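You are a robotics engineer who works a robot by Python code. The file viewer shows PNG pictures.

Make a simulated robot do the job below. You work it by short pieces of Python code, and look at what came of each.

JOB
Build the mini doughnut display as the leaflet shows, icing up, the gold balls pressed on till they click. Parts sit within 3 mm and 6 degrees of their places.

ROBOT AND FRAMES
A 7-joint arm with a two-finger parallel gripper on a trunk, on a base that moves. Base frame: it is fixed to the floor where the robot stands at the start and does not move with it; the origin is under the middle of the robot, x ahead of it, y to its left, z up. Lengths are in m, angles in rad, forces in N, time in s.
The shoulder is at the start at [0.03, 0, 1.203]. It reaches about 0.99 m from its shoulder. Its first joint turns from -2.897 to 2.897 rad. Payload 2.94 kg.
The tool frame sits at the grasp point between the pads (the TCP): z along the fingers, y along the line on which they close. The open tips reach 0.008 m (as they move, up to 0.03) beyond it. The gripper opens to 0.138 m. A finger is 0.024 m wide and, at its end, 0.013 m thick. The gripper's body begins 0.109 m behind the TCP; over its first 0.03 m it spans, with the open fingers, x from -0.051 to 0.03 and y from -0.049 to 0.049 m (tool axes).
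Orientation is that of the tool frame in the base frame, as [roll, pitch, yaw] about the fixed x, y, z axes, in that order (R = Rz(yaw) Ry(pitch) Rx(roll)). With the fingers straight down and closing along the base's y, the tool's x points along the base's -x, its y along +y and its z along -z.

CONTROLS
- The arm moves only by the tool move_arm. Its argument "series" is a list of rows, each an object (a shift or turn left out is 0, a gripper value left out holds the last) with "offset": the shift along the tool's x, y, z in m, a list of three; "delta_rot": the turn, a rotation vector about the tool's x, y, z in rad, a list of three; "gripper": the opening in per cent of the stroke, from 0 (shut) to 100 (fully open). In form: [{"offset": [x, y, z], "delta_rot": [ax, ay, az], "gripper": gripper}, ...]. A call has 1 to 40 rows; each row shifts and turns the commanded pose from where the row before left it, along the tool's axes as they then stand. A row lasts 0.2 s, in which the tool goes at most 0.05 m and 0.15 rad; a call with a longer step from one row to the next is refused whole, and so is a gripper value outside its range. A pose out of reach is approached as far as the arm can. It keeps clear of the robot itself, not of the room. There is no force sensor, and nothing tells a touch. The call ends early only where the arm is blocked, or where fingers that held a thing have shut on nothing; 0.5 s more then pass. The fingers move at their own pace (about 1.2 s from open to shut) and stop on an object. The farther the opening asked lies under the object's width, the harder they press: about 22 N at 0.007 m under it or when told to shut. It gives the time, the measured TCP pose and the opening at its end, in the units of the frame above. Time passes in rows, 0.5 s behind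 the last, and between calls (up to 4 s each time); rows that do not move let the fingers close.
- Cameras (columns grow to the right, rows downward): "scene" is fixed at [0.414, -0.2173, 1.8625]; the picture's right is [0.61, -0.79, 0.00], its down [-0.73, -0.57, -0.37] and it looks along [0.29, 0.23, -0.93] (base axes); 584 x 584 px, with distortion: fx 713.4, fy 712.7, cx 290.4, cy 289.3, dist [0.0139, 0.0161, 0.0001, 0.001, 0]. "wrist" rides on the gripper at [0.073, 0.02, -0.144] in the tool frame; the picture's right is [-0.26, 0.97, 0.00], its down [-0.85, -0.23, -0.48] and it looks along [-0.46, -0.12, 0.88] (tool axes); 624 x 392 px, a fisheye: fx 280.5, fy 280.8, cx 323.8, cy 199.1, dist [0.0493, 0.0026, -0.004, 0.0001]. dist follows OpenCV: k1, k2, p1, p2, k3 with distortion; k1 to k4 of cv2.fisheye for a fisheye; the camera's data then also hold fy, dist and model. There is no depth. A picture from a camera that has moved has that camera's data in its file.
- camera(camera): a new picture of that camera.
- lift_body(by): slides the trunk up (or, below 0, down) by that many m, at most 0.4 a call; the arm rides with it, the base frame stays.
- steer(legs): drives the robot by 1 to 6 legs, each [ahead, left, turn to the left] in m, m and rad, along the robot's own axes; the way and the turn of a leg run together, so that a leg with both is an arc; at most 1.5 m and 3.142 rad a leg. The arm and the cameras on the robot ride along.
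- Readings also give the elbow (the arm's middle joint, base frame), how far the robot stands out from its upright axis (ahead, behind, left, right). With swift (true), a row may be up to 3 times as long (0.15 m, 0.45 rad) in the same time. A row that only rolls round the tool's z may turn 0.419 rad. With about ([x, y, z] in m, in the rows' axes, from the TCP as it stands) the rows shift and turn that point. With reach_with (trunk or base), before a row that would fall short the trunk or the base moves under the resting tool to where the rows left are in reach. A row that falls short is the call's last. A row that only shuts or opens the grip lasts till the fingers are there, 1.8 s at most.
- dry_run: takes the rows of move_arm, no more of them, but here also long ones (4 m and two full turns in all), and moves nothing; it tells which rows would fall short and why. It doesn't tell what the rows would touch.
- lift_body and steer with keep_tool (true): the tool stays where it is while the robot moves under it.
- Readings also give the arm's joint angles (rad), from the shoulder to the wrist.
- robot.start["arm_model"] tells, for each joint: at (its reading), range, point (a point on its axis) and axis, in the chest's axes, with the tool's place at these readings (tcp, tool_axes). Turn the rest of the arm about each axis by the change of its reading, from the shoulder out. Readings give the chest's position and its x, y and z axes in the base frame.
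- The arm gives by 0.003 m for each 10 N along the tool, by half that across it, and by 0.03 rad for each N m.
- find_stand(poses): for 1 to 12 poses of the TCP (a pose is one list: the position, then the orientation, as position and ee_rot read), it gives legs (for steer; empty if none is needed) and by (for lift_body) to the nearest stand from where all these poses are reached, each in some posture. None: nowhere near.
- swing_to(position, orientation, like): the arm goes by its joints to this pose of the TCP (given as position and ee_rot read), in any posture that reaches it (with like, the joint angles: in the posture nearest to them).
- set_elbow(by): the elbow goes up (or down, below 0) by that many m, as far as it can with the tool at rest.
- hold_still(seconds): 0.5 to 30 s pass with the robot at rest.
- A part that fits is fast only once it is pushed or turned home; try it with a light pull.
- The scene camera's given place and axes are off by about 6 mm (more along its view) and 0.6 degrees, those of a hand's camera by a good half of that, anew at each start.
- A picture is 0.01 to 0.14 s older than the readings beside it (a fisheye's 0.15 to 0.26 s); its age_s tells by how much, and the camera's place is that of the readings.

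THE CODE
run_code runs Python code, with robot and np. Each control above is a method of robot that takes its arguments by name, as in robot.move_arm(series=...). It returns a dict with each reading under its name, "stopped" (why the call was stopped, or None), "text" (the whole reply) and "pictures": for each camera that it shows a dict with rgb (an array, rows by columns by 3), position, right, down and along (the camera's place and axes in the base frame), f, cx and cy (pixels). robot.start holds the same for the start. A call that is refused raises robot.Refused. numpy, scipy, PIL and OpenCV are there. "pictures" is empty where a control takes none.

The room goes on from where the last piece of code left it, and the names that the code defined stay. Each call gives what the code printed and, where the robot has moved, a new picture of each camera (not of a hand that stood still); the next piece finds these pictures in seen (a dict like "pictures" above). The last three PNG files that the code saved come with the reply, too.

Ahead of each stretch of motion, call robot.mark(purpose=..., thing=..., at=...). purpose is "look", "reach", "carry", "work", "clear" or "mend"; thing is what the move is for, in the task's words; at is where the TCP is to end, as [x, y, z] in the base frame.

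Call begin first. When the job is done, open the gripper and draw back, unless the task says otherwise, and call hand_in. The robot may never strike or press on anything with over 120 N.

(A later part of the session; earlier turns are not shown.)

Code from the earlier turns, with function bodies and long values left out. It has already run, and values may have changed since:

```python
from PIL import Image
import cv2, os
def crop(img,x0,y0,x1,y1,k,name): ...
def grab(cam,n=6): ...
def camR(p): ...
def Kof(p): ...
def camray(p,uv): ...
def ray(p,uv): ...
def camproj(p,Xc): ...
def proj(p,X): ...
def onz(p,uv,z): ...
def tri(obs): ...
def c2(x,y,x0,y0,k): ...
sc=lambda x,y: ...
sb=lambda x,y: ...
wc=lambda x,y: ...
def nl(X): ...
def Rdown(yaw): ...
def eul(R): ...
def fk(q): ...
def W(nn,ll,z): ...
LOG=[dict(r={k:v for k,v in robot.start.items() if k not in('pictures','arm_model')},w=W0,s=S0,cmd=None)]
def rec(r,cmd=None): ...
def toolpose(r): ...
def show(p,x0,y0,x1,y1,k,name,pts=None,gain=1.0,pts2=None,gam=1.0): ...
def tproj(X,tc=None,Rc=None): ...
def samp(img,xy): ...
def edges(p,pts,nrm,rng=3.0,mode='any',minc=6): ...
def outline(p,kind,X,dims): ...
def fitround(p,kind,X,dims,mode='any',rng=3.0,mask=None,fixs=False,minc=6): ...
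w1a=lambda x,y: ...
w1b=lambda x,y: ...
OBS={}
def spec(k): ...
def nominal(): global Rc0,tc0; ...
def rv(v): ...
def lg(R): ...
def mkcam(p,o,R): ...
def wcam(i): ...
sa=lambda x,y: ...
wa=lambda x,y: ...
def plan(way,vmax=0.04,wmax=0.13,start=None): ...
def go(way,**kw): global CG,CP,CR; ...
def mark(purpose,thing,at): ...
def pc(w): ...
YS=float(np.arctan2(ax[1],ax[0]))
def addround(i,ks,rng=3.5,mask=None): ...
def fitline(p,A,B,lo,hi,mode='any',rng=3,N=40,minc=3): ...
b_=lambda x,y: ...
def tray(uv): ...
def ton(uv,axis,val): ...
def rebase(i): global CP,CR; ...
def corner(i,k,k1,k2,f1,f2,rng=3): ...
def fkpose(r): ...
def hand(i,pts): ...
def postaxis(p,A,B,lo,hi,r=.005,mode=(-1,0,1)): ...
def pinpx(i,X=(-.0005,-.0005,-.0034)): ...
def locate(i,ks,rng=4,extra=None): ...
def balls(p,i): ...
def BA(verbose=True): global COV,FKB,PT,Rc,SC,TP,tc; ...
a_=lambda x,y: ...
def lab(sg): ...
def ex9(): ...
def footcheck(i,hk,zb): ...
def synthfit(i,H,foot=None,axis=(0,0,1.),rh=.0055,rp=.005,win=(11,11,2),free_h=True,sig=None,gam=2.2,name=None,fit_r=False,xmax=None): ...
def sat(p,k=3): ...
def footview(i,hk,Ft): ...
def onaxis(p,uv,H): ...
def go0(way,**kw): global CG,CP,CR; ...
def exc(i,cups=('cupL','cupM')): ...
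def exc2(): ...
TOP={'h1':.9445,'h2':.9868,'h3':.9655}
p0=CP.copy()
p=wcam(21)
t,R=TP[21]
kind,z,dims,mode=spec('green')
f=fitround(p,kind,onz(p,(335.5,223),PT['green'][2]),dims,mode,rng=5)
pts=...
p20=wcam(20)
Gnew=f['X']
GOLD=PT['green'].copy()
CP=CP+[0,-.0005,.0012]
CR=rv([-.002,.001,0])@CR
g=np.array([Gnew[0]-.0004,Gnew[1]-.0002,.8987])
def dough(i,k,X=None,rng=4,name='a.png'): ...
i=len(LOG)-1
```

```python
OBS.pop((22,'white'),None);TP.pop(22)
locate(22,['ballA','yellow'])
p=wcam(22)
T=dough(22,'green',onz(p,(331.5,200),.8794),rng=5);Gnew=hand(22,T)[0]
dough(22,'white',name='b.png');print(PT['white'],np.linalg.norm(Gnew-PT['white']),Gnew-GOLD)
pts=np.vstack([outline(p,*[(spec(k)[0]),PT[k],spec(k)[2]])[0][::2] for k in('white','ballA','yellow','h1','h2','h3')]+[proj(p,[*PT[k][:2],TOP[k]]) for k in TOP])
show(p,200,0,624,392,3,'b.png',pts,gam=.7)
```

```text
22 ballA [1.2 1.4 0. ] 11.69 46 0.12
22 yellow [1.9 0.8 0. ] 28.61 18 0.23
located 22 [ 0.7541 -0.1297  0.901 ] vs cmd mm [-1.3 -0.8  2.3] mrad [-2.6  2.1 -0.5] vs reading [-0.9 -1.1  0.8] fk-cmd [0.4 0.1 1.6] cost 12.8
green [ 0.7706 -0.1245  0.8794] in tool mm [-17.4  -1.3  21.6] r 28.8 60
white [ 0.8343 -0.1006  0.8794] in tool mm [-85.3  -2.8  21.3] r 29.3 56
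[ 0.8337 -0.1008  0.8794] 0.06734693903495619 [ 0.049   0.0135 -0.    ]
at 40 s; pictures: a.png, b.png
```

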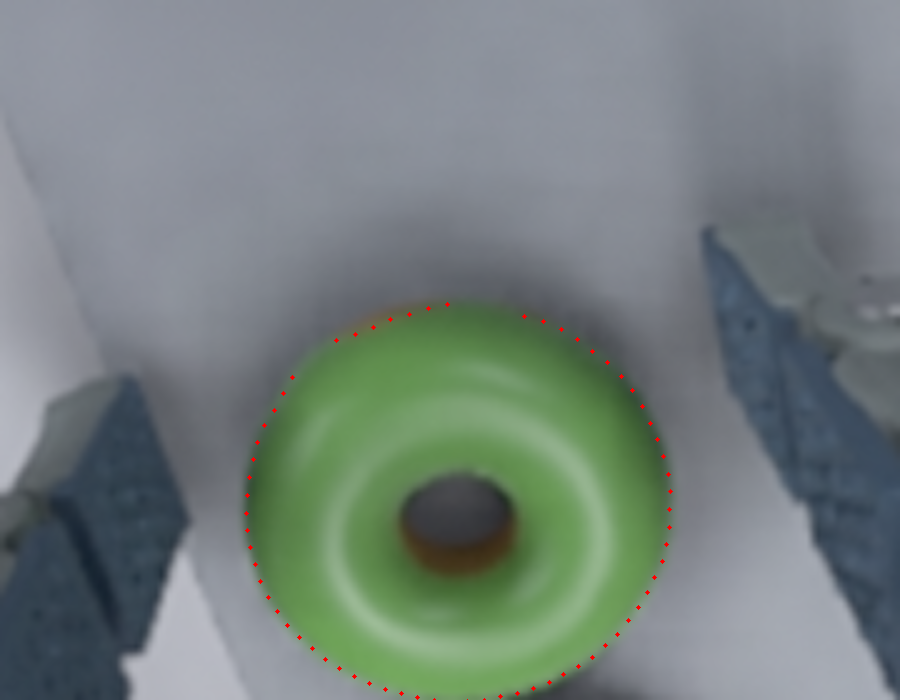

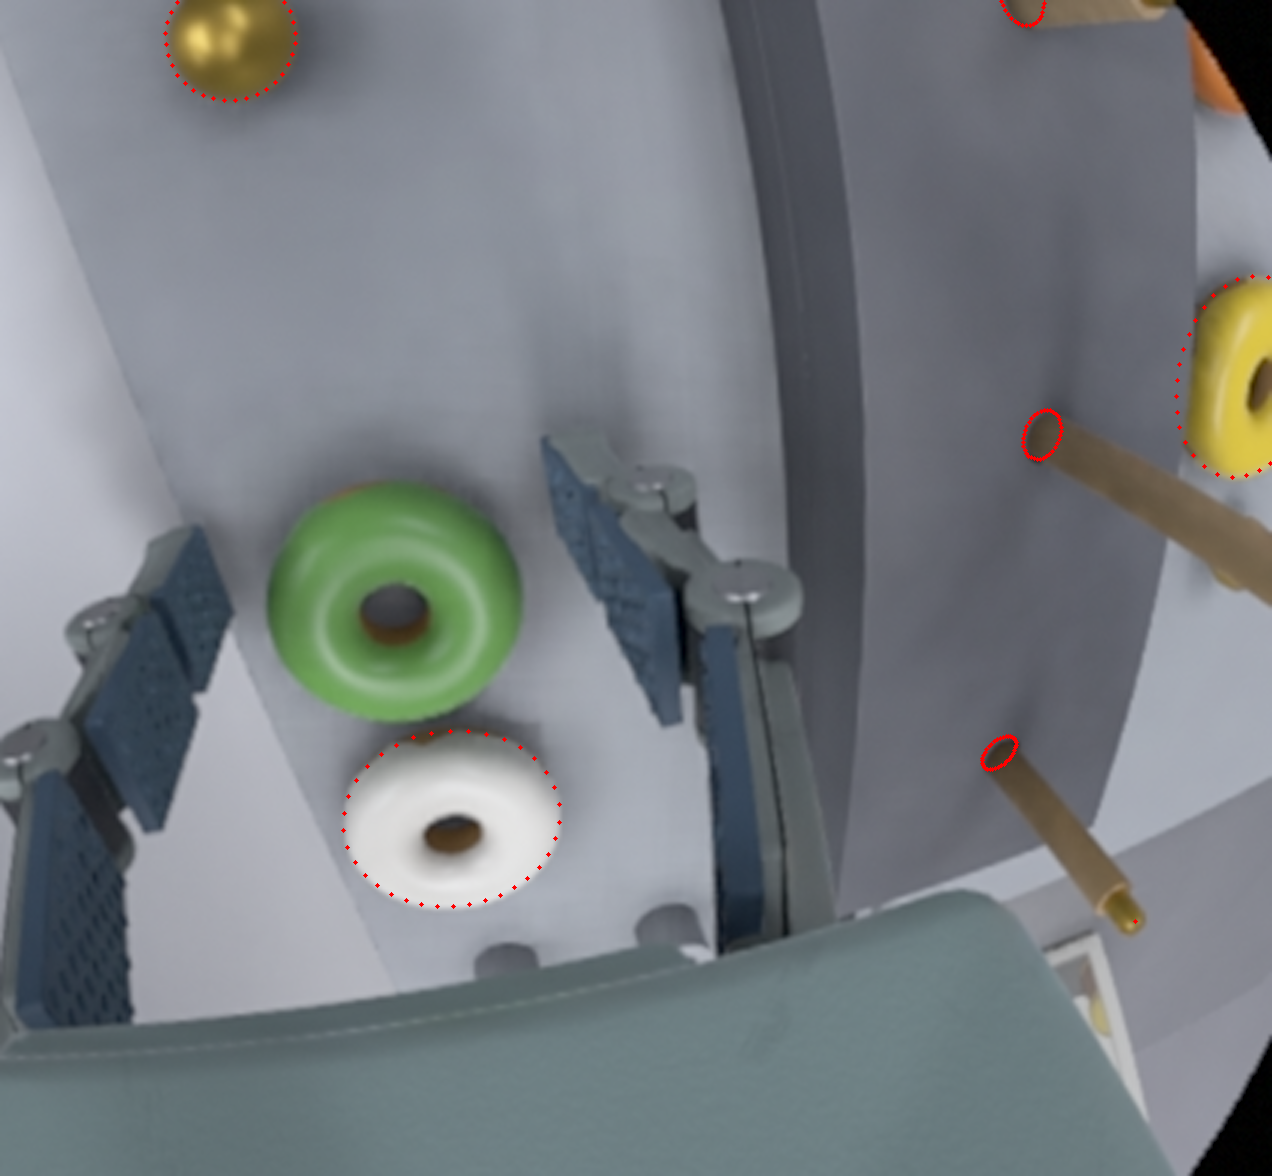

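```python
PT['green']=Gnew.copy()
CP=CP+[-.0006,0,.0018];CR=rv([-.002,.001,0])@CR
g=np.array([Gnew[0]-.0003,Gnew[1],.8987])
mark('mend','green doughnut',g)
e=go([dict(p=g,yaw=YS,v=.018),dict(n=2)])
i=len(LOG)-1;locate(i,['white']);T=dough(i,'green')
if T is not None and np.abs(T[:2]).max()<.003:
    mark('reach','green doughnut',g)
    e=go([dict(g=pc(.048))]);i=len(LOG)-1;locate(i,['white']);T=dough(i,'green')
```

```text
LOG 23
time: 40.5
position: [0.7706, -0.1237, 0.8982]
ee_rot: [3.141, -0.002, -2.761]
gripper_width: 0.0762
joint angles: [0.457, 0.745, 0.138, 1.833, -0.169, 0.574, -0.206]
elbow: [0.553, -0.1574, 1.4439]
joints allow a turn about the tool's z of: [4.189, -3.491]
trunk travel left (down, up): [-0.423, 0.031]
robot x, y, heading: [0.2583, -0.1555, 0.39]
stands out: [0.537, 0.283, 0.283, 0.283]
chest position: [0.2581, -0.1555, 1.2029]
chest axes: [[0.9245, 0.3811, 0.0001], [-0.3811, 0.9245, -0.0003], [-0.0002, 0.0002, 1.0]]
rows 3 stopped None cmd [ 0.7703 -0.1245  0.8987] err mm [ 0.3  0.8 -0.5] cam-err mm [-1.   0.5 -0.3] rot err mrad [-0.2  2.1 -0.4]
23 white [3.  1.2 0. ] 29.55 58 0.21
located 23 [ 0.7696 -0.1239  0.8977] vs cmd mm [-0.8  0.6 -1. ] mrad [0.7 0.7 0.6] vs reading [-1.  -0.2 -0.5] fk-cmd [ 0.3  1.7 -0.9] cost 9.1
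green [ 0.7717 -0.1239  0.8794] in tool mm [-2.  -0.8 18.3] r 28.8 61
LOG 24
time: 41.3
position: [0.7691, -0.1231, 0.8989]
ee_rot: [-3.141, 0.003, -2.762]
gripper_width: 0.0522
joint angles: [0.457, 0.74, 0.136, 1.834, -0.169, 0.574, -0.204]
elbow: [0.5524, -0.1553, 1.4475]
joints allow a turn about the tool's z of: [4.189, -3.491]
trunk travel left (down, up): [-0.423, 0.031]
robot x, y, heading: [0.2583, -0.1555, 0.39]
stands out: [0.537, 0.283, 0.283, 0.283]
chest position: [0.2562, -0.1557, 1.2029]
chest axes: [[0.9245, 0.3811, 0.0006], [-0.3811, 0.9245, -0.0001], [-0.0006, -0.0001, 1.0]]
rows 1 stopped None cmd [ 0.7703 -0.1245  0.8987] err mm [-1.2  1.4  0.2] cam-err mm [-0.3 -0.1  1.1] rot err mrad [ 0.6 -3.  -1.4]
24 white [0.2 1.  0. ] 29.32 56 0.19
located 24 [ 0.7698 -0.1244  0.8996] vs cmd mm [-0.5  0.1  0.9] mrad [ 0.5 -3.7 -0.5] vs reading [ 0.7 -1.3  0.7] fk-cmd [-0.5  0.4  1.5] cost 4.5
green [ 0.7707 -0.1244  0.8794] in tool mm [-0.7 -0.3 20.2] r 27.2 29
at 41 s; pictures: scene, wrist, a.png
```

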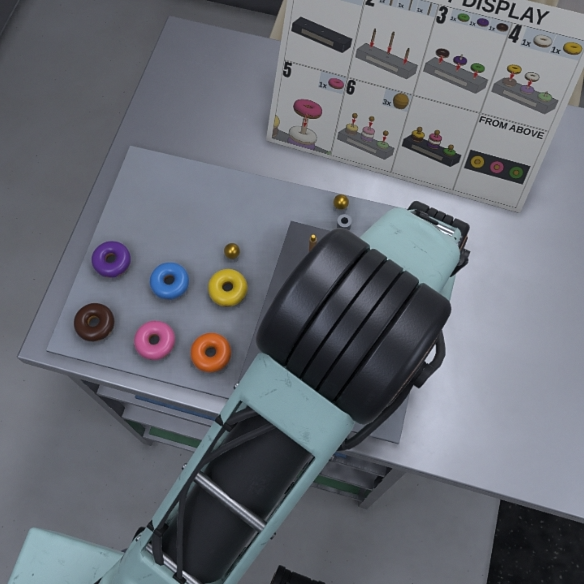

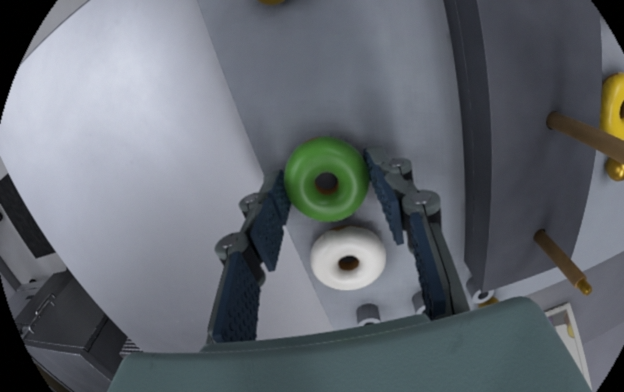

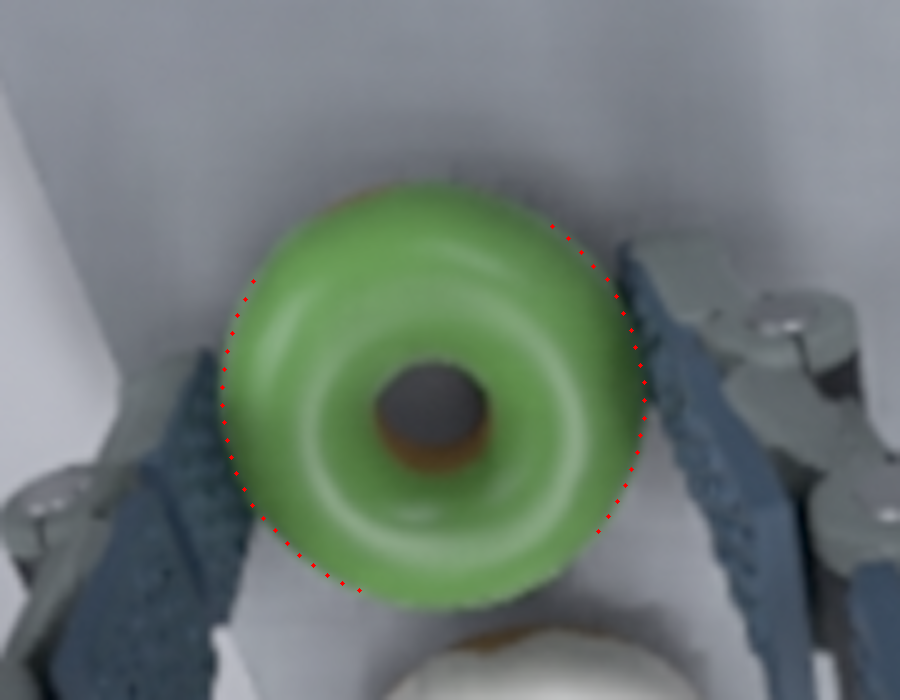

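```python
def held(i,k,name='a.png',hk=None):
    p=wcam(i);t,R=TP[i];kind,z,dims,mode=spec(k);X=hand(i,[-.001,-.0004,.0200])[0];q=proj(p,X)[0]
    f=fitround(p,kind,X,dims,mode,rng=4,minc=2,fixs=True,mask=lambda E:np.abs((E-q)@[.26,.97])>20)
    T=R.T@(f['X']-t);print(k,'in tool mm',(T*1e3).round(1),f['n'],round(f['mad'],2),'' if hk is None else ((f['X']-PT[hk])*1e3).round(1))
    show(p,240,100,420,240,5,name,f['E'],pts2=None if hk is None else outline(p,'circle',np.array([*PT[hk][:2],TOP[hk]]),[.0025])[0][::6],gam=.7);return T
T=held(24,'green')
def over(hk,z,T,yaw): 
    d=Rdown(yaw)@np.array([T[0],T[1],0]);return np.array([PT[hk][0]-d[0],PT[hk][1]-d[1],z])
mark('carry','green doughnut',over('h1',.938,T,YS))
p0=CP.copy()
e=go([dict(p=p0+[0,0,.012]),dict(p=W(.657,-.411,.945)),dict(p=W(.61,-.385,.984)),dict(p=W(.57,-.32,.992)),dict(p=over('h1',.991,T,YS),v=.03),dict(p=over('h1',.980,T,YS)),dict(n=2)])
i=len(LOG)-1;locate(i,['ballA','ballB','yellow','orange','pink','blue']);T=held(i,'green',hk='h1')
```

```text
green in tool mm [-0.2 -1.6 20. ] 19 0.46 
LOG 25
time: 43.0
position: [0.6517, -0.0714, 0.9874]
ee_rot: [-3.138, 0.005, -2.76]
gripper_width: 0.0479
joint angles: [0.365, 0.333, 0.192, 2.225, -0.119, 0.586, -0.073]
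elbow: [0.4358, -0.1342, 1.5309]
joints allow a turn about the tool's z of: [4.189, -3.84]
trunk travel left (down, up): [-0.423, 0.03]
robot x, y, heading: [0.2583, -0.1555, 0.39]
stands out: [0.447, 0.283, 0.283, 0.283]
chest position: [0.2573, -0.1566, 1.2032]
chest axes: [[0.9246, 0.3811, -0.0003], [-0.3811, 0.9246, 0.0005], [0.0004, -0.0003, 1.0]]
stopped in row 7: the held thing left the tool; the commanded pose is now the measured one
rows 11 stopped stopped in row 7: the held thing left the tool; the commanded pose is now the measured one cmd [ 0.6204 -0.0304  0.98  ] err mm [ 31.3 -41.    7.4] cam-err mm [ 29.5 -40.6   8.6] rot err mrad [-1.5 -6.   0.6]
25 ballA [ 0.9 -0.2  0. ] 11.6 72 0.06
25 ballB [ 0.8 -1.2  0. ] 11.52 57 0.07
25 yellow [ 0.8 -1.3  0. ] 28.62 64 0.18
25 orange [ 1.2 -0.8  0. ] 28.54 69 0.15
25 pink [ 1.3 -0.3  0. ] 28.99 61 0.21
25 blue [ 1.1 -0.5  0. ] 28.45 68 0.11
located 25 [ 0.6499 -0.0713  0.9891] vs cmd mm [ 29.5 -40.9   9.1] mrad [-1.4 -5.8  0.1] vs reading [-1.8  0.1  1.7] fk-cmd [ 30.  -42.    9.4] cost 8.4
Traceback (most recent call last):
  File "code47", line 13, in <module>
    i=len(LOG)-1;locate(i,['ballA','ballB','yellow','orange','pink','blue']);T=held(i,'green',hk='h1')
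                                                                               ~~~~^^^^^^^^^^^^^^^^^^^
  File "code47", line 5, in held
    T=R.T@(f['X']-t);print(k,'in tool mm',(T*1e3).round(1),f['n'],round(f['mad'],2),'' if hk is None else ((f['X']-PT[hk])*1e3).round(1))
           ~^^^^^
TypeError: 'NoneType' object is not subscriptable
at 43 s; pictures: scene, wrist, a.png
```

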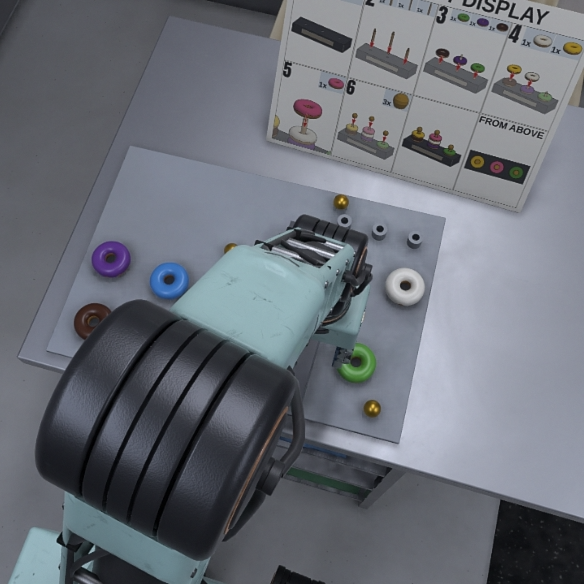

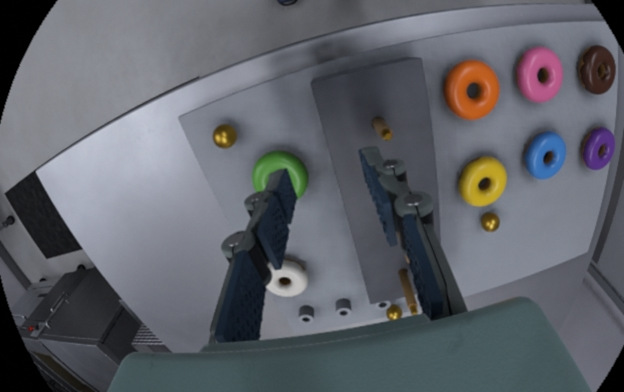

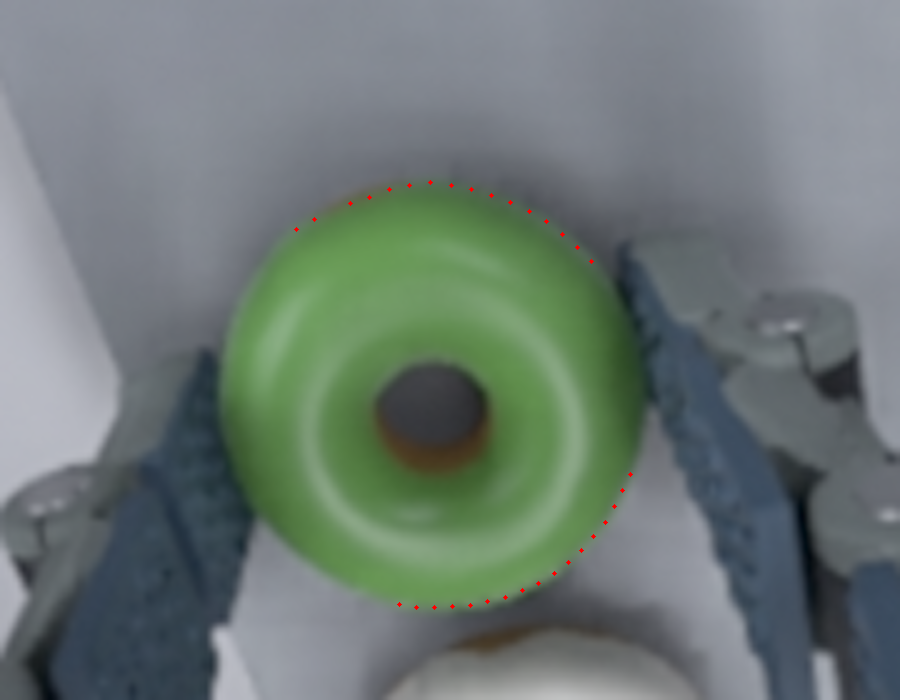

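```python
a_=lambda x,y:np.array(c2(x,y,240,100,5))
for nm,uv in (('L+',a_(208,350)),('R+',a_(622,243))): print(nm,ton(uv,0,.012))
for nm,uv in (('L+ open',a_(133,375)),('L- open',a_(190,522)),('R+ open',a_(702,230))): print(nm,ton(uv,0,-.012 if '-' in nm else .012))
print(LOG[25]['r']['text'])
S=mkcam(LOG[25]['s'],SC['position'],camR(SC));kind,z,dims,mode=spec('green')
f=fitround(S,kind,onz(S,(355.5,362),.8794),dims,mode,rng=4,mask=lambda E:E[:,0]>348);print('scene',f['X'],nl(f['X']),f['r'],f['n']);Gs=f['X']
show(S,300,260,440,430,6,'a.png',f['E'])
p=wcam(25);f=fitround(p,kind,Gs,dims,mode,rng=6,mask=lambda E:(E[:,1]<178)|(E[:,0]>298));print('wrist',f['X'],f['r'],f['n'])
show(p,200,90,420,330,4,'b.png',f['E'],pts2=np.vstack([outline(p,spec(k)[0],PT[k],spec(k)[2])[0][::3] for k in('white','ballA','h1','h3')]+[proj(p,[*PT[k][:2],TOP[k]]) for k in TOP]),gam=.7)
ims=[]
for j in(23,24):
    show(LOG[j]['w'],220,130,440,260,5,'c.png',gam=.6);ims.append(np.array(Image.open('c.png')))
Image.fromarray(np.vstack(ims)).save('c.png')
```

```text
L+ [ 0.012  -0.0277  0.0278]
R+ [0.012  0.0283 0.0286]
L+ open [ 0.012  -0.0381  0.0259]
L- open [-0.012  -0.0387  0.0276]
R+ open [0.012  0.0385 0.0263]
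time: 43.0
position: [0.6517, -0.0714, 0.9874]
ee_rot: [-3.138, 0.005, -2.76]
gripper_width: 0.0479
joint angles: [0.365, 0.333, 0.192, 2.225, -0.119, 0.586, -0.073]
elbow: [0.4358, -0.1342, 1.5309]
joints allow a turn about the tool's z of: [4.189, -3.84]
trunk travel left (down, up): [-0.423, 0.03]
robot x, y, heading: [0.2583, -0.1555, 0.39]
stands out: [0.447, 0.283, 0.283, 0.283]
chest position: [0.2573, -0.1566, 1.2032]
chest axes: [[0.9246, 0.3811, -0.0003], [-0.3811, 0.9246, 0.0005], [0.0004, -0.0003, 1.0]]
stopped in row 7: the held thing left the tool; the commanded pose is now the measured one
scene [ 0.6946 -0.1123  0.8794] [ 0.597  -0.3725  0.8794] 0.028585885777670555 40
wrist [ 0.6942 -0.1127  0.8794] 0.028014591694660262 43
at 43 s; pictures: a.png, b.png, c.png
```

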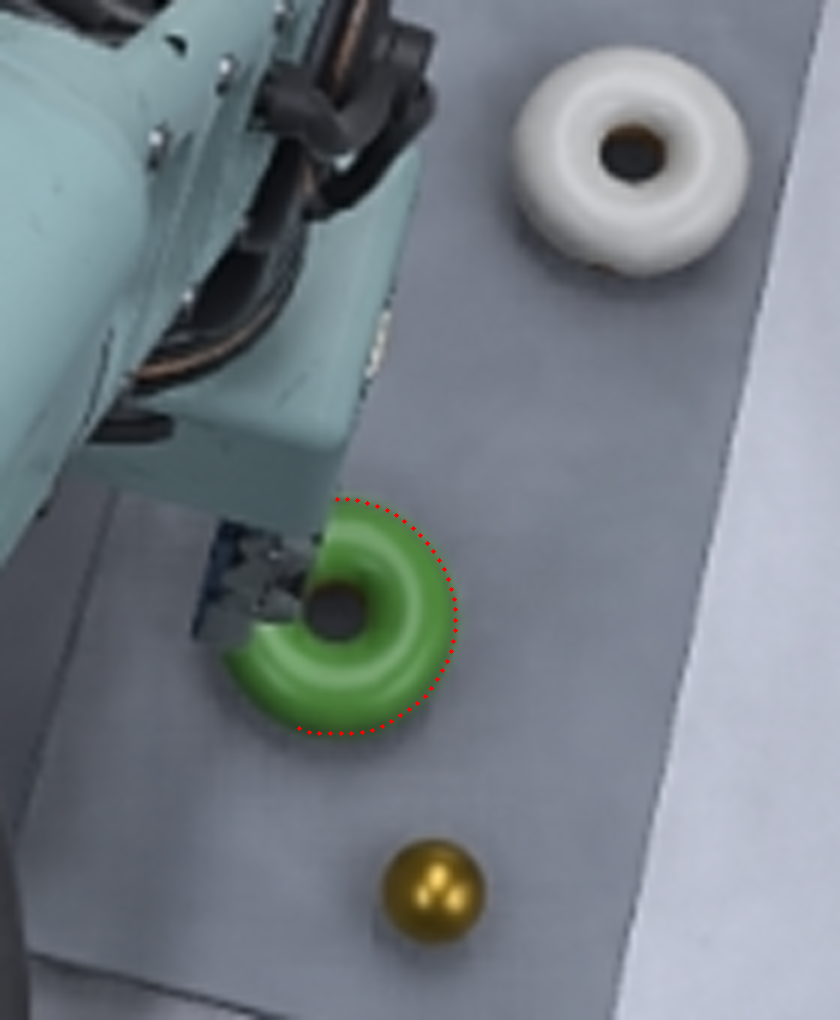

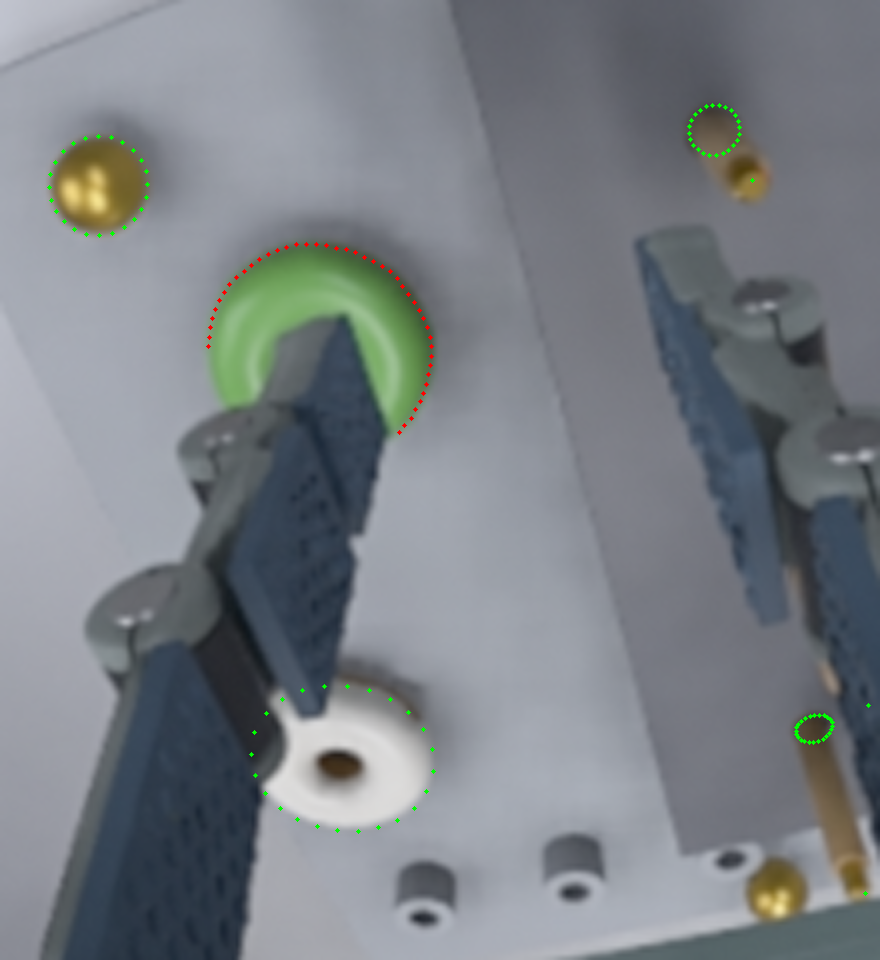

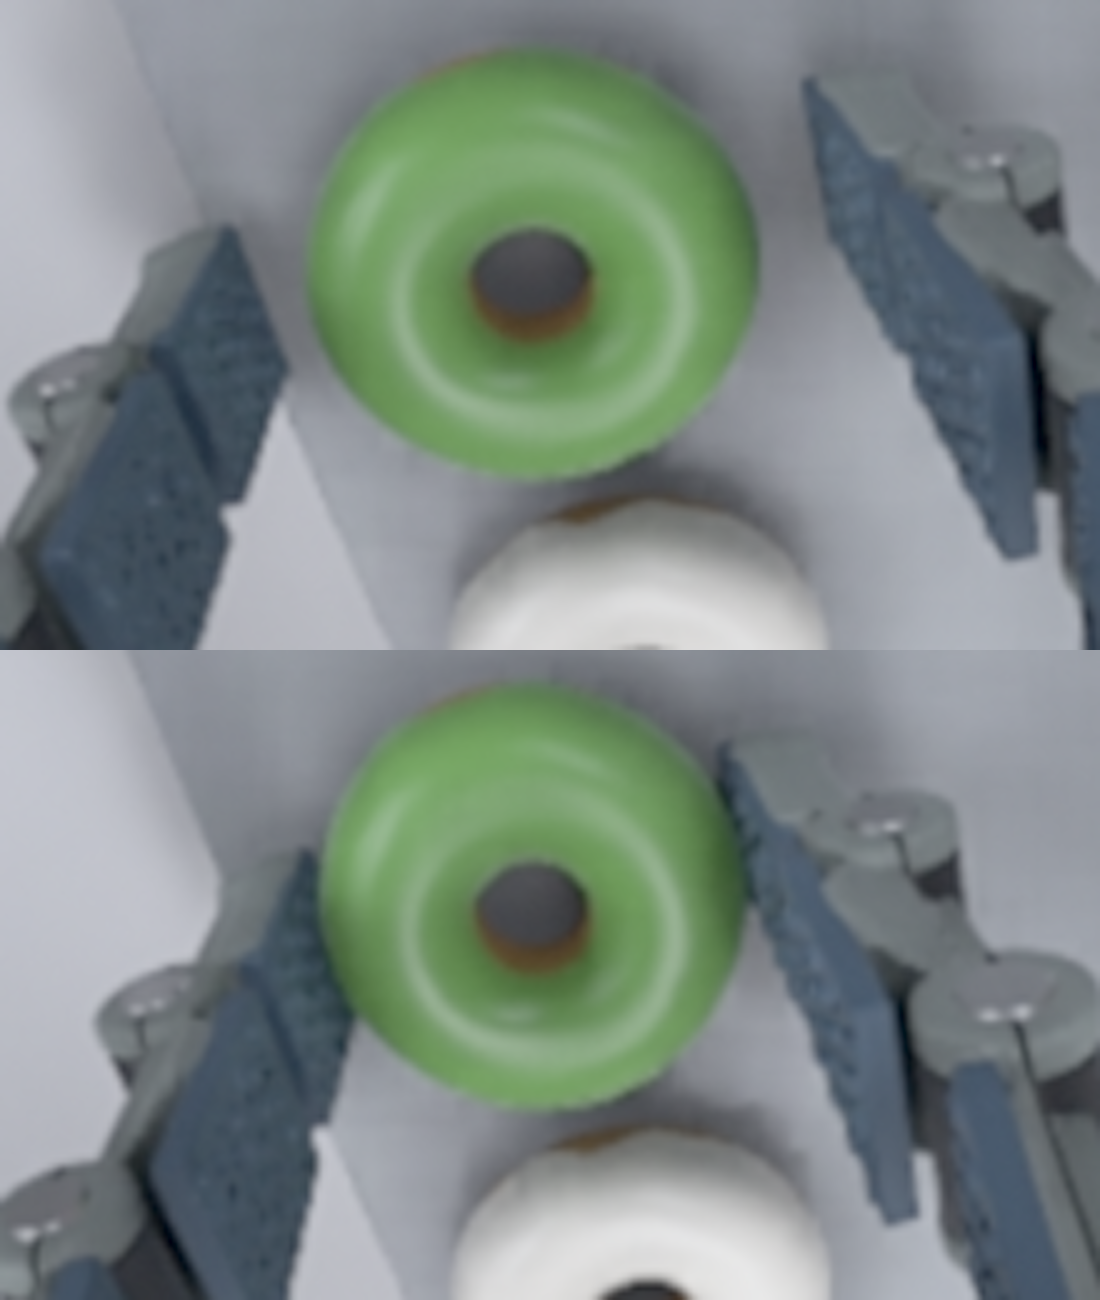

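```python
for nm,uv in (('k1',(418.6,161.2)),('k1 outer',(431.5,160)),('k2',(450,198)),('k2 outer',(467,198))): print(nm,ton(uv,0,.013))
PT['green']=np.array([.6945,-.1124,.8794])
CP=np.array([.6505,-.0715,.9885]);CR=TP[25][1].copy();CG=pc(.048)
YD=YS+0.9
g=np.array([*PT['green'][:2],.8992])
mark('mend','green doughnut',g)
e=go([dict(p=g+[0,0,.07],yaw=YD,g=pc(.074)),dict(p=g+[0,0,.015],v=.028),dict(p=g+[0,0,.005]),dict(n=2)],wmax=.149)
i=len(LOG)-1;locate(i,['ballA','white']);T=dough(i,'green')
```

```text
k1 [ 0.013   0.052  -0.0127]
k1 outer [ 0.013   0.0583 -0.0148]
k2 [ 0.013   0.0526 -0.0528]
k2 outer [ 0.013   0.0586 -0.0557]
LOG 26
time: 45.5
position: [0.6931, -0.1137, 0.9045]
ee_rot: [-3.141, 0.001, -1.862]
gripper_width: 0.0742
joint angles: [0.546, 0.623, 0.274, 2.105, -0.368, 0.459, -0.876]
elbow: [0.5172, -0.1736, 1.4742]
joints allow a turn about the tool's z of: [5.236, -2.793]
trunk travel left (down, up): [-0.423, 0.03]
robot x, y, heading: [0.2583, -0.1555, 0.39]
stands out: [0.477, 0.283, 0.283, 0.283]
chest position: [0.257, -0.1563, 1.2032]
chest axes: [[0.9245, 0.3811, -0.0001], [-0.3811, 0.9245, 0.0001], [0.0001, 0.0, 1.0]]
rows 12 stopped None cmd [ 0.6945 -0.1124  0.9042] err mm [-1.4 -1.3  0.3] cam-err mm [-1.5  0.7  0.4] rot err mrad [ 0.8 -0.9 -1.4]
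26 ballA [-0.4  0.2  0. ] 11.65 62 0.08
26 white [-0.1  1.   0. ] 29.69 44 0.19
located 26 [ 0.6936 -0.1127  0.9046] vs cmd mm [-0.9 -0.3  0.4] mrad [-0.9 -0.2 -2.6] vs reading [0.5 1.  0.1] fk-cmd [-1.2  0.1  0.8] cost 4.2
green [ 0.6951 -0.1128  0.8794] in tool mm [-0.3 -1.4 25.2] r 28.8 58
at 46 s; pictures: scene, wrist, a.png
```

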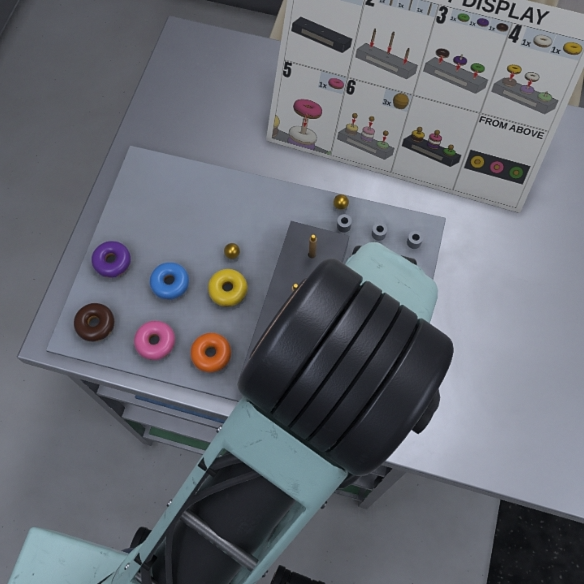

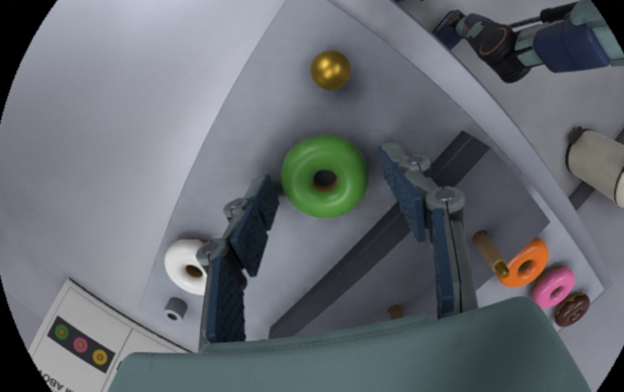

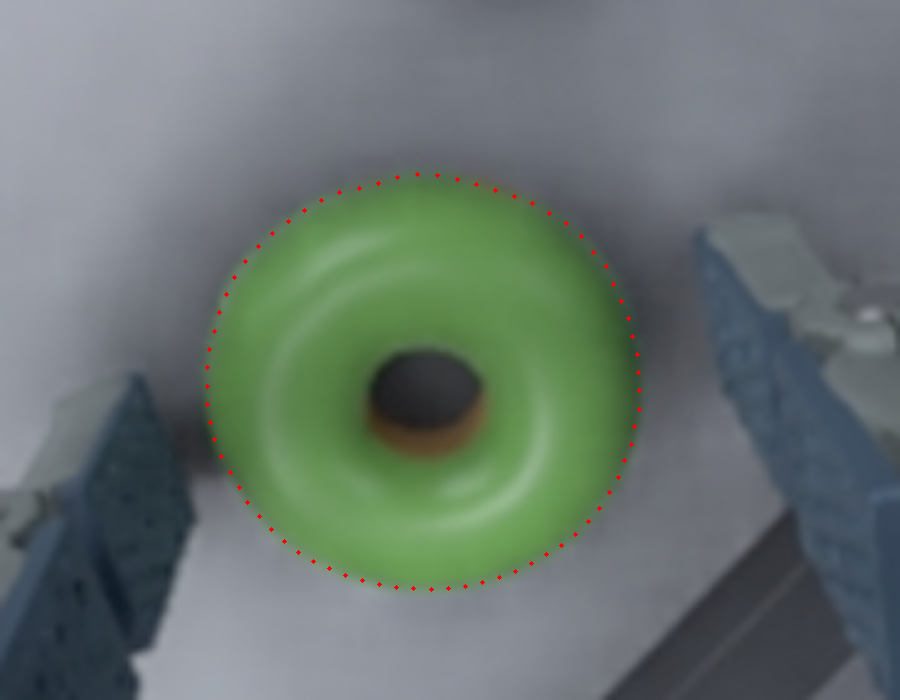

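```python
CP=TP[26][0].copy()
g=np.array([.6950,-.1128,.8988])
e=go([dict(p=g,g=pc(.066)),dict(g=pc(.053))])
def held(i,k,name='a.png',hk=None,z=.0200):
    p=wcam(i);t,R=TP[i];kind,_,dims,mode=spec(k);X=hand(i,[-.0005,-.0004,z])[0]
    f=fitround(p,kind,X,dims,mode,rng=4,minc=2)
    if f is None: print('NOT FOUND');return None
    el=cv2.fitEllipse(f['E'].astype(np.float32))
    q,nr=outline(p,kind,X,dims);el0=cv2.fitEllipse(q.astype(np.float32))
    Xf=onz(p,proj(p,X)[0]+np.array(el[0])-el0[0],X[2])
    T=R.T@(Xf-t);print(k,'in tool mm',(T*1e3).round(1),len(f['E']),'ellipse',np.round(el[0],1),np.round(el[1],1),round(el[2]),'' if hk is None else ((Xf-PT[hk])*1e3).round(1))
    show(p,240,100,420,240,5,name,f['E'],pts2=None if hk is None else outline(p,'circle',np.array([*PT[hk][:2],TOP[hk]]),[.0025])[0][::6],gam=.7);return T
i=len(LOG)-1;locate(i,['ballA','white']);T=held(i,'green')
mark('carry','green doughnut',over('h1',.938,T,YD))
e=go([dict(p=g+[0,0,.012],v=.006),dict(n=2)])
i=len(LOG)-1;locate(i,['ballA','white']);T=held(i,'green','b.png')
```

```text
LOG 27
time: 46.4
position: [0.696, -0.1118, 0.9]
ee_rot: [-3.141, 0.001, -1.862]
gripper_width: 0.0541
joint angles: [0.545, 0.639, 0.269, 2.098, -0.372, 0.45, -0.876]
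elbow: [0.5253, -0.1694, 1.4709]
joints allow a turn about the tool's z of: [5.236, -2.793]
trunk travel left (down, up): [-0.423, 0.03]
robot x, y, heading: [0.2583, -0.1555, 0.39]
stands out: [0.478, 0.283, 0.283, 0.283]
chest position: [0.2568, -0.1563, 1.2032]
chest axes: [[0.9245, 0.3811, 0.0], [-0.3811, 0.9245, 0.0], [0.0, 0.0, 1.0]]
rows 2 stopped None cmd [ 0.695  -0.1128  0.8988] err mm [1.  1.  1.2] cam-err mm [-0.7  0.4  0.5] rot err mrad [ 0.8 -0.9 -1.4]
27 ballA [-0.1  1.5  0. ] 11.68 72 0.09
27 white [1.7 2.2 0. ] 28.68 42 0.07
located 27 [ 0.6952 -0.1138  0.8993] vs cmd mm [ 0.2 -1.   0.5] mrad [-0.3  0.5 -2.7] vs reading [-0.8 -2.  -0.7] fk-cmd [-0.2 -0.3  0.8] cost 9.1
green in tool mm [-1.4 -0.3 20. ] 54 ellipse [326.5 180.3] [83.6 86.7] 106 
LOG 28
time: 47.3
position: [0.6967, -0.1127, 0.9099]
ee_rot: [-3.141, 0.001, -1.862]
gripper_width: 0.0526
joint angles: [0.557, 0.613, 0.283, 2.1, -0.36, 0.475, -0.887]
elbow: [0.5169, -0.1715, 1.478]
joints allow a turn about the tool's z of: [5.236, -2.793]
trunk travel left (down, up): [-0.423, 0.03]
robot x, y, heading: [0.2583, -0.1555, 0.39]
stands out: [0.478, 0.283, 0.283, 0.283]
chest position: [0.2569, -0.1563, 1.2032]
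chest axes: [[0.9245, 0.3811, 0.0], [-0.3811, 0.9245, 0.0], [0.0, 0.0, 1.0]]
rows 4 stopped None cmd [ 0.695  -0.1128  0.9108] err mm [ 1.7  0.1 -0.9] cam-err mm [-0.2  0.6 -1.3] rot err mrad [ 0.8 -0.9 -1.4]
28 ballA [-0.2  1.5  0. ] 11.6 67 0.12
28 white [0.4 1.9 0. ] 29.2 43 0.13
located 28 [ 0.6959 -0.1142  0.9098] vs cmd mm [ 0.9 -1.4 -1. ] mrad [-0.4  0.2 -2.3] vs reading [-0.8 -1.5 -0.1] fk-cmd [-0.  -0.7 -0.3] cost 7.7
green in tool mm [-1.4 -0.1 20. ] 44 ellipse [326.8 180.3] [82.8 85.2] 124
at 47 s; pictures: scene, wrist, a.png, b.png
```

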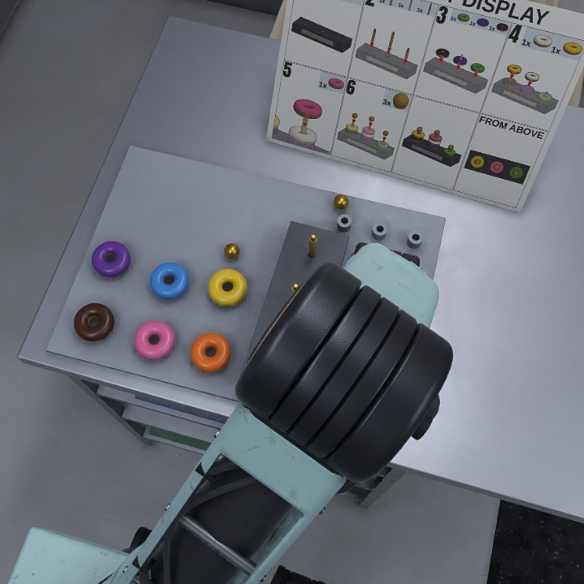

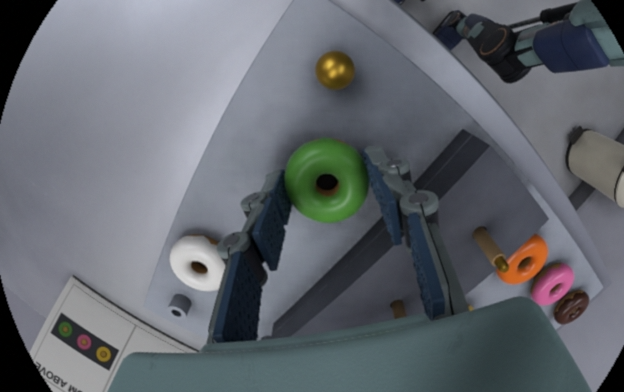

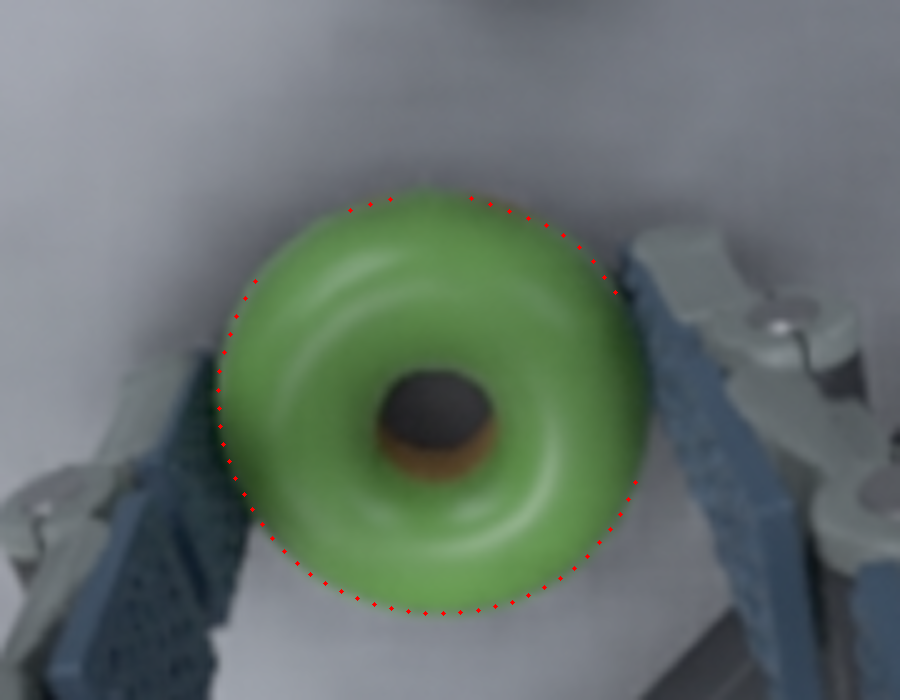

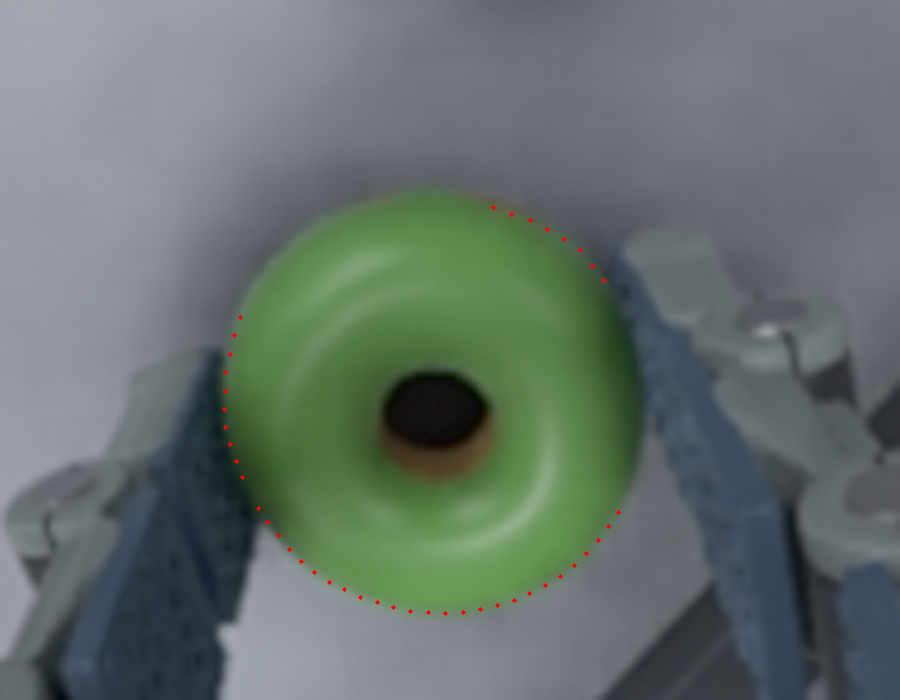

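```python
p0=CP.copy();T=np.array([-.001,-.0002,.02])
e=go([dict(p=p0+[0,0,.03]),dict(p=W(.592,-.360,.975)),dict(p=W(.578,-.325,.988)),dict(p=over('h1',.988,T,YD),v=.03),dict(p=over('h1',.980,T,YD)),dict(n=2)])
i=len(LOG)-1;locate(i,['ballA','yellow','orange','pink','blue']);T=held(i,'green',hk='h1')
```

```text
LOG 29
time: 49.0
position: [0.62, -0.0322, 0.9802]
ee_rot: [-3.141, -0.001, -1.862]
gripper_width: 0.0526
joint angles: [0.435, 0.342, 0.407, 2.286, -0.257, 0.555, -0.716]
elbow: [0.4345, -0.1367, 1.5348]
joints allow a turn about the tool's z of: [5.061, -3.142]
trunk travel left (down, up): [-0.423, 0.03]
robot x, y, heading: [0.2583, -0.1555, 0.39]
stands out: [0.438, 0.283, 0.283, 0.283]
chest position: [0.2577, -0.1561, 1.203]
chest axes: [[0.9245, 0.3811, 0.0002], [-0.3811, 0.9245, -0.0001], [-0.0003, 0.0, 1.0]]
rows 8 stopped None cmd [ 0.6207 -0.0327  0.98  ] err mm [-0.7  0.5  0.2] cam-err mm [-1.1  0.3 -0.1] rot err mrad [-1.1 -0.3 -1.4]
29 ballA [1.2 0.1 0. ] 11.8 66 0.08
29 yellow [0.7 0.9 0. ] 28.95 66 0.17
29 orange [2.6 1.2 0. ] 30.97 14 0.07
29 pink [0.2 1.1 0. ] 29.12 42 0.12
29 blue [0.4 1.9 0. ] 28.45 43 0.08
located 29 [ 0.6194 -0.0326  0.9794] vs cmd mm [-1.3  0.  -0.6] mrad [-1.2  0.2 -3.1] vs reading [-0.6 -0.4 -0.8] fk-cmd [-0.3  0.3  0.1] cost 4.0
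green in tool mm [-1.4 -0.2 20. ] 42 ellipse [326.6 180.3] [83.  85.2] 126 [-1.2  0.4 52.8]
at 49 s; pictures: scene, wrist, a.png
```

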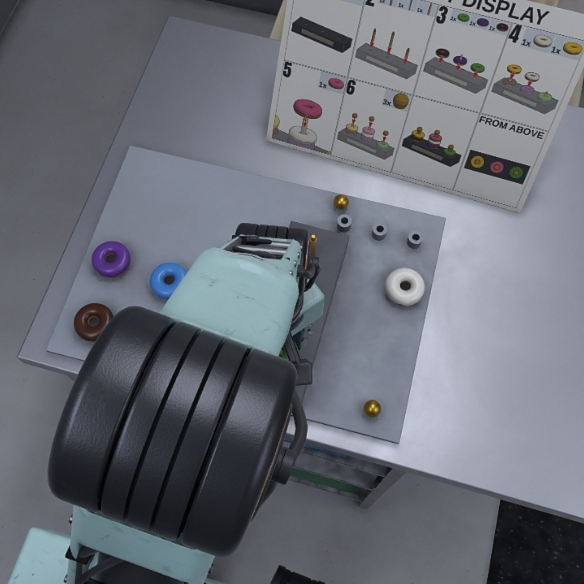

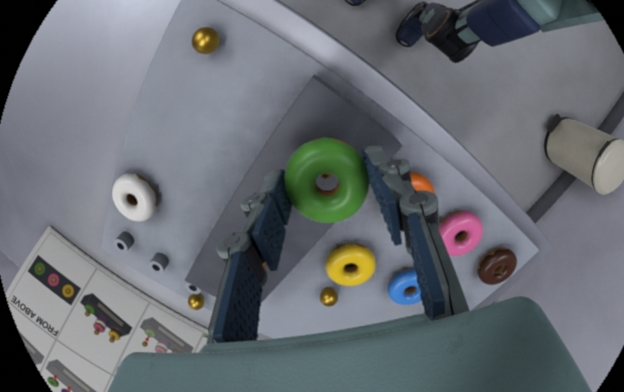

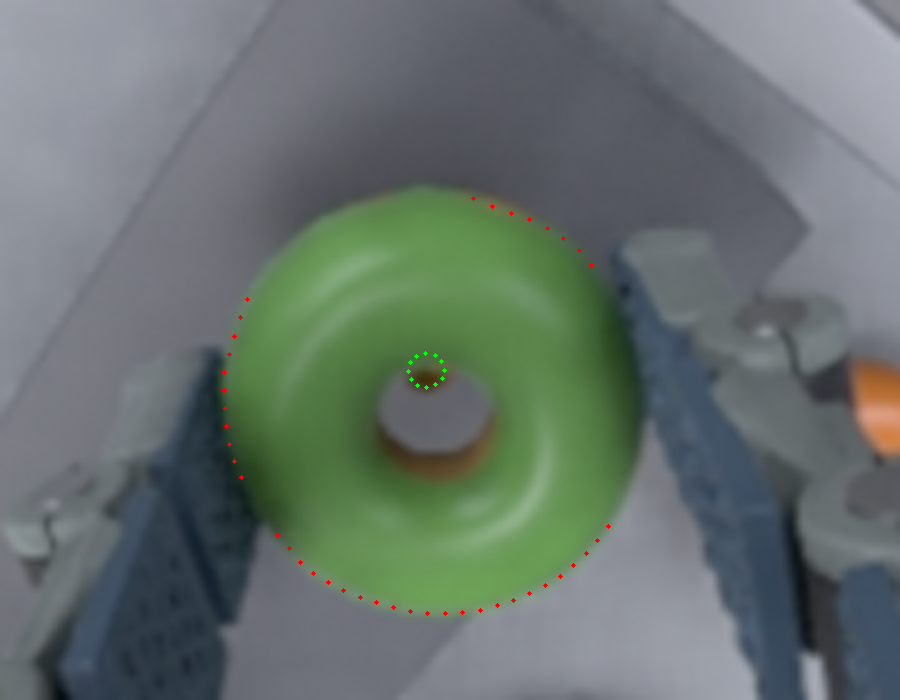

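```python
CP=TP[29][0].copy();T=np.array([-.0012,-.0002,.02])
e=go([dict(p=over('h1',.972,T,YD)),dict(p=over('h1',.943,T,YD),v=.015),dict(p=over('h1',.9378,T,YD)),dict(n=2)])
i=len(LOG)-1;locate(i,['ballA','ballB','yellow','pink','blue']);T=held(i,'green',hk='h1')
```

```text
LOG 30
time: 50.3
position: [0.6225, -0.0322, 0.9389]
ee_rot: [-3.141, 0.001, -1.862]
gripper_width: 0.0526
joint angles: [0.372, 0.45, 0.335, 2.288, -0.339, 0.447, -0.646]
elbow: [0.4693, -0.1288, 1.5101]
joints allow a turn about the tool's z of: [5.061, -3.142]
trunk travel left (down, up): [-0.423, 0.03]
robot x, y, heading: [0.2583, -0.1555, 0.39]
stands out: [0.441, 0.283, 0.283, 0.283]
chest position: [0.2578, -0.1561, 1.203]
chest axes: [[0.9245, 0.3811, 0.0001], [-0.3811, 0.9245, 0.0], [-0.0001, 0.0, 1.0]]
rows 6 stopped None cmd [ 0.6206 -0.0328  0.9378] err mm [1.9 0.6 1.1] cam-err mm [2.  1.  2.9] rot err mrad [ 0.8 -0.9 -1.4]
30 ballA [1.4 0.6 0. ] 11.79 61 0.13
30 ballB [0.9 1.  0. ] 12.03 53 0.23
30 yellow [1. 1. 0.] 29.1 55 0.13
30 pink [0.6 1.  0. ] 29.13 49 0.14
30 blue [1.7 0.8 0. ] 27.19 18 0.13
located 30 [ 0.622  -0.0326  0.9398] vs cmd mm [1.4 0.2 2. ] mrad [-0.3 -0.5 -3.4] vs reading [-0.5 -0.4  0.9] fk-cmd [3.1 0.2 2.4] cost 6.6
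green in tool mm [-1.5 -0.2 20. ] 41 ellipse [326.7 180.5] [83.3 85.8] 118 [ 1.5  0.5 13.3]
at 50 s; pictures: scene, wrist, a.png
```

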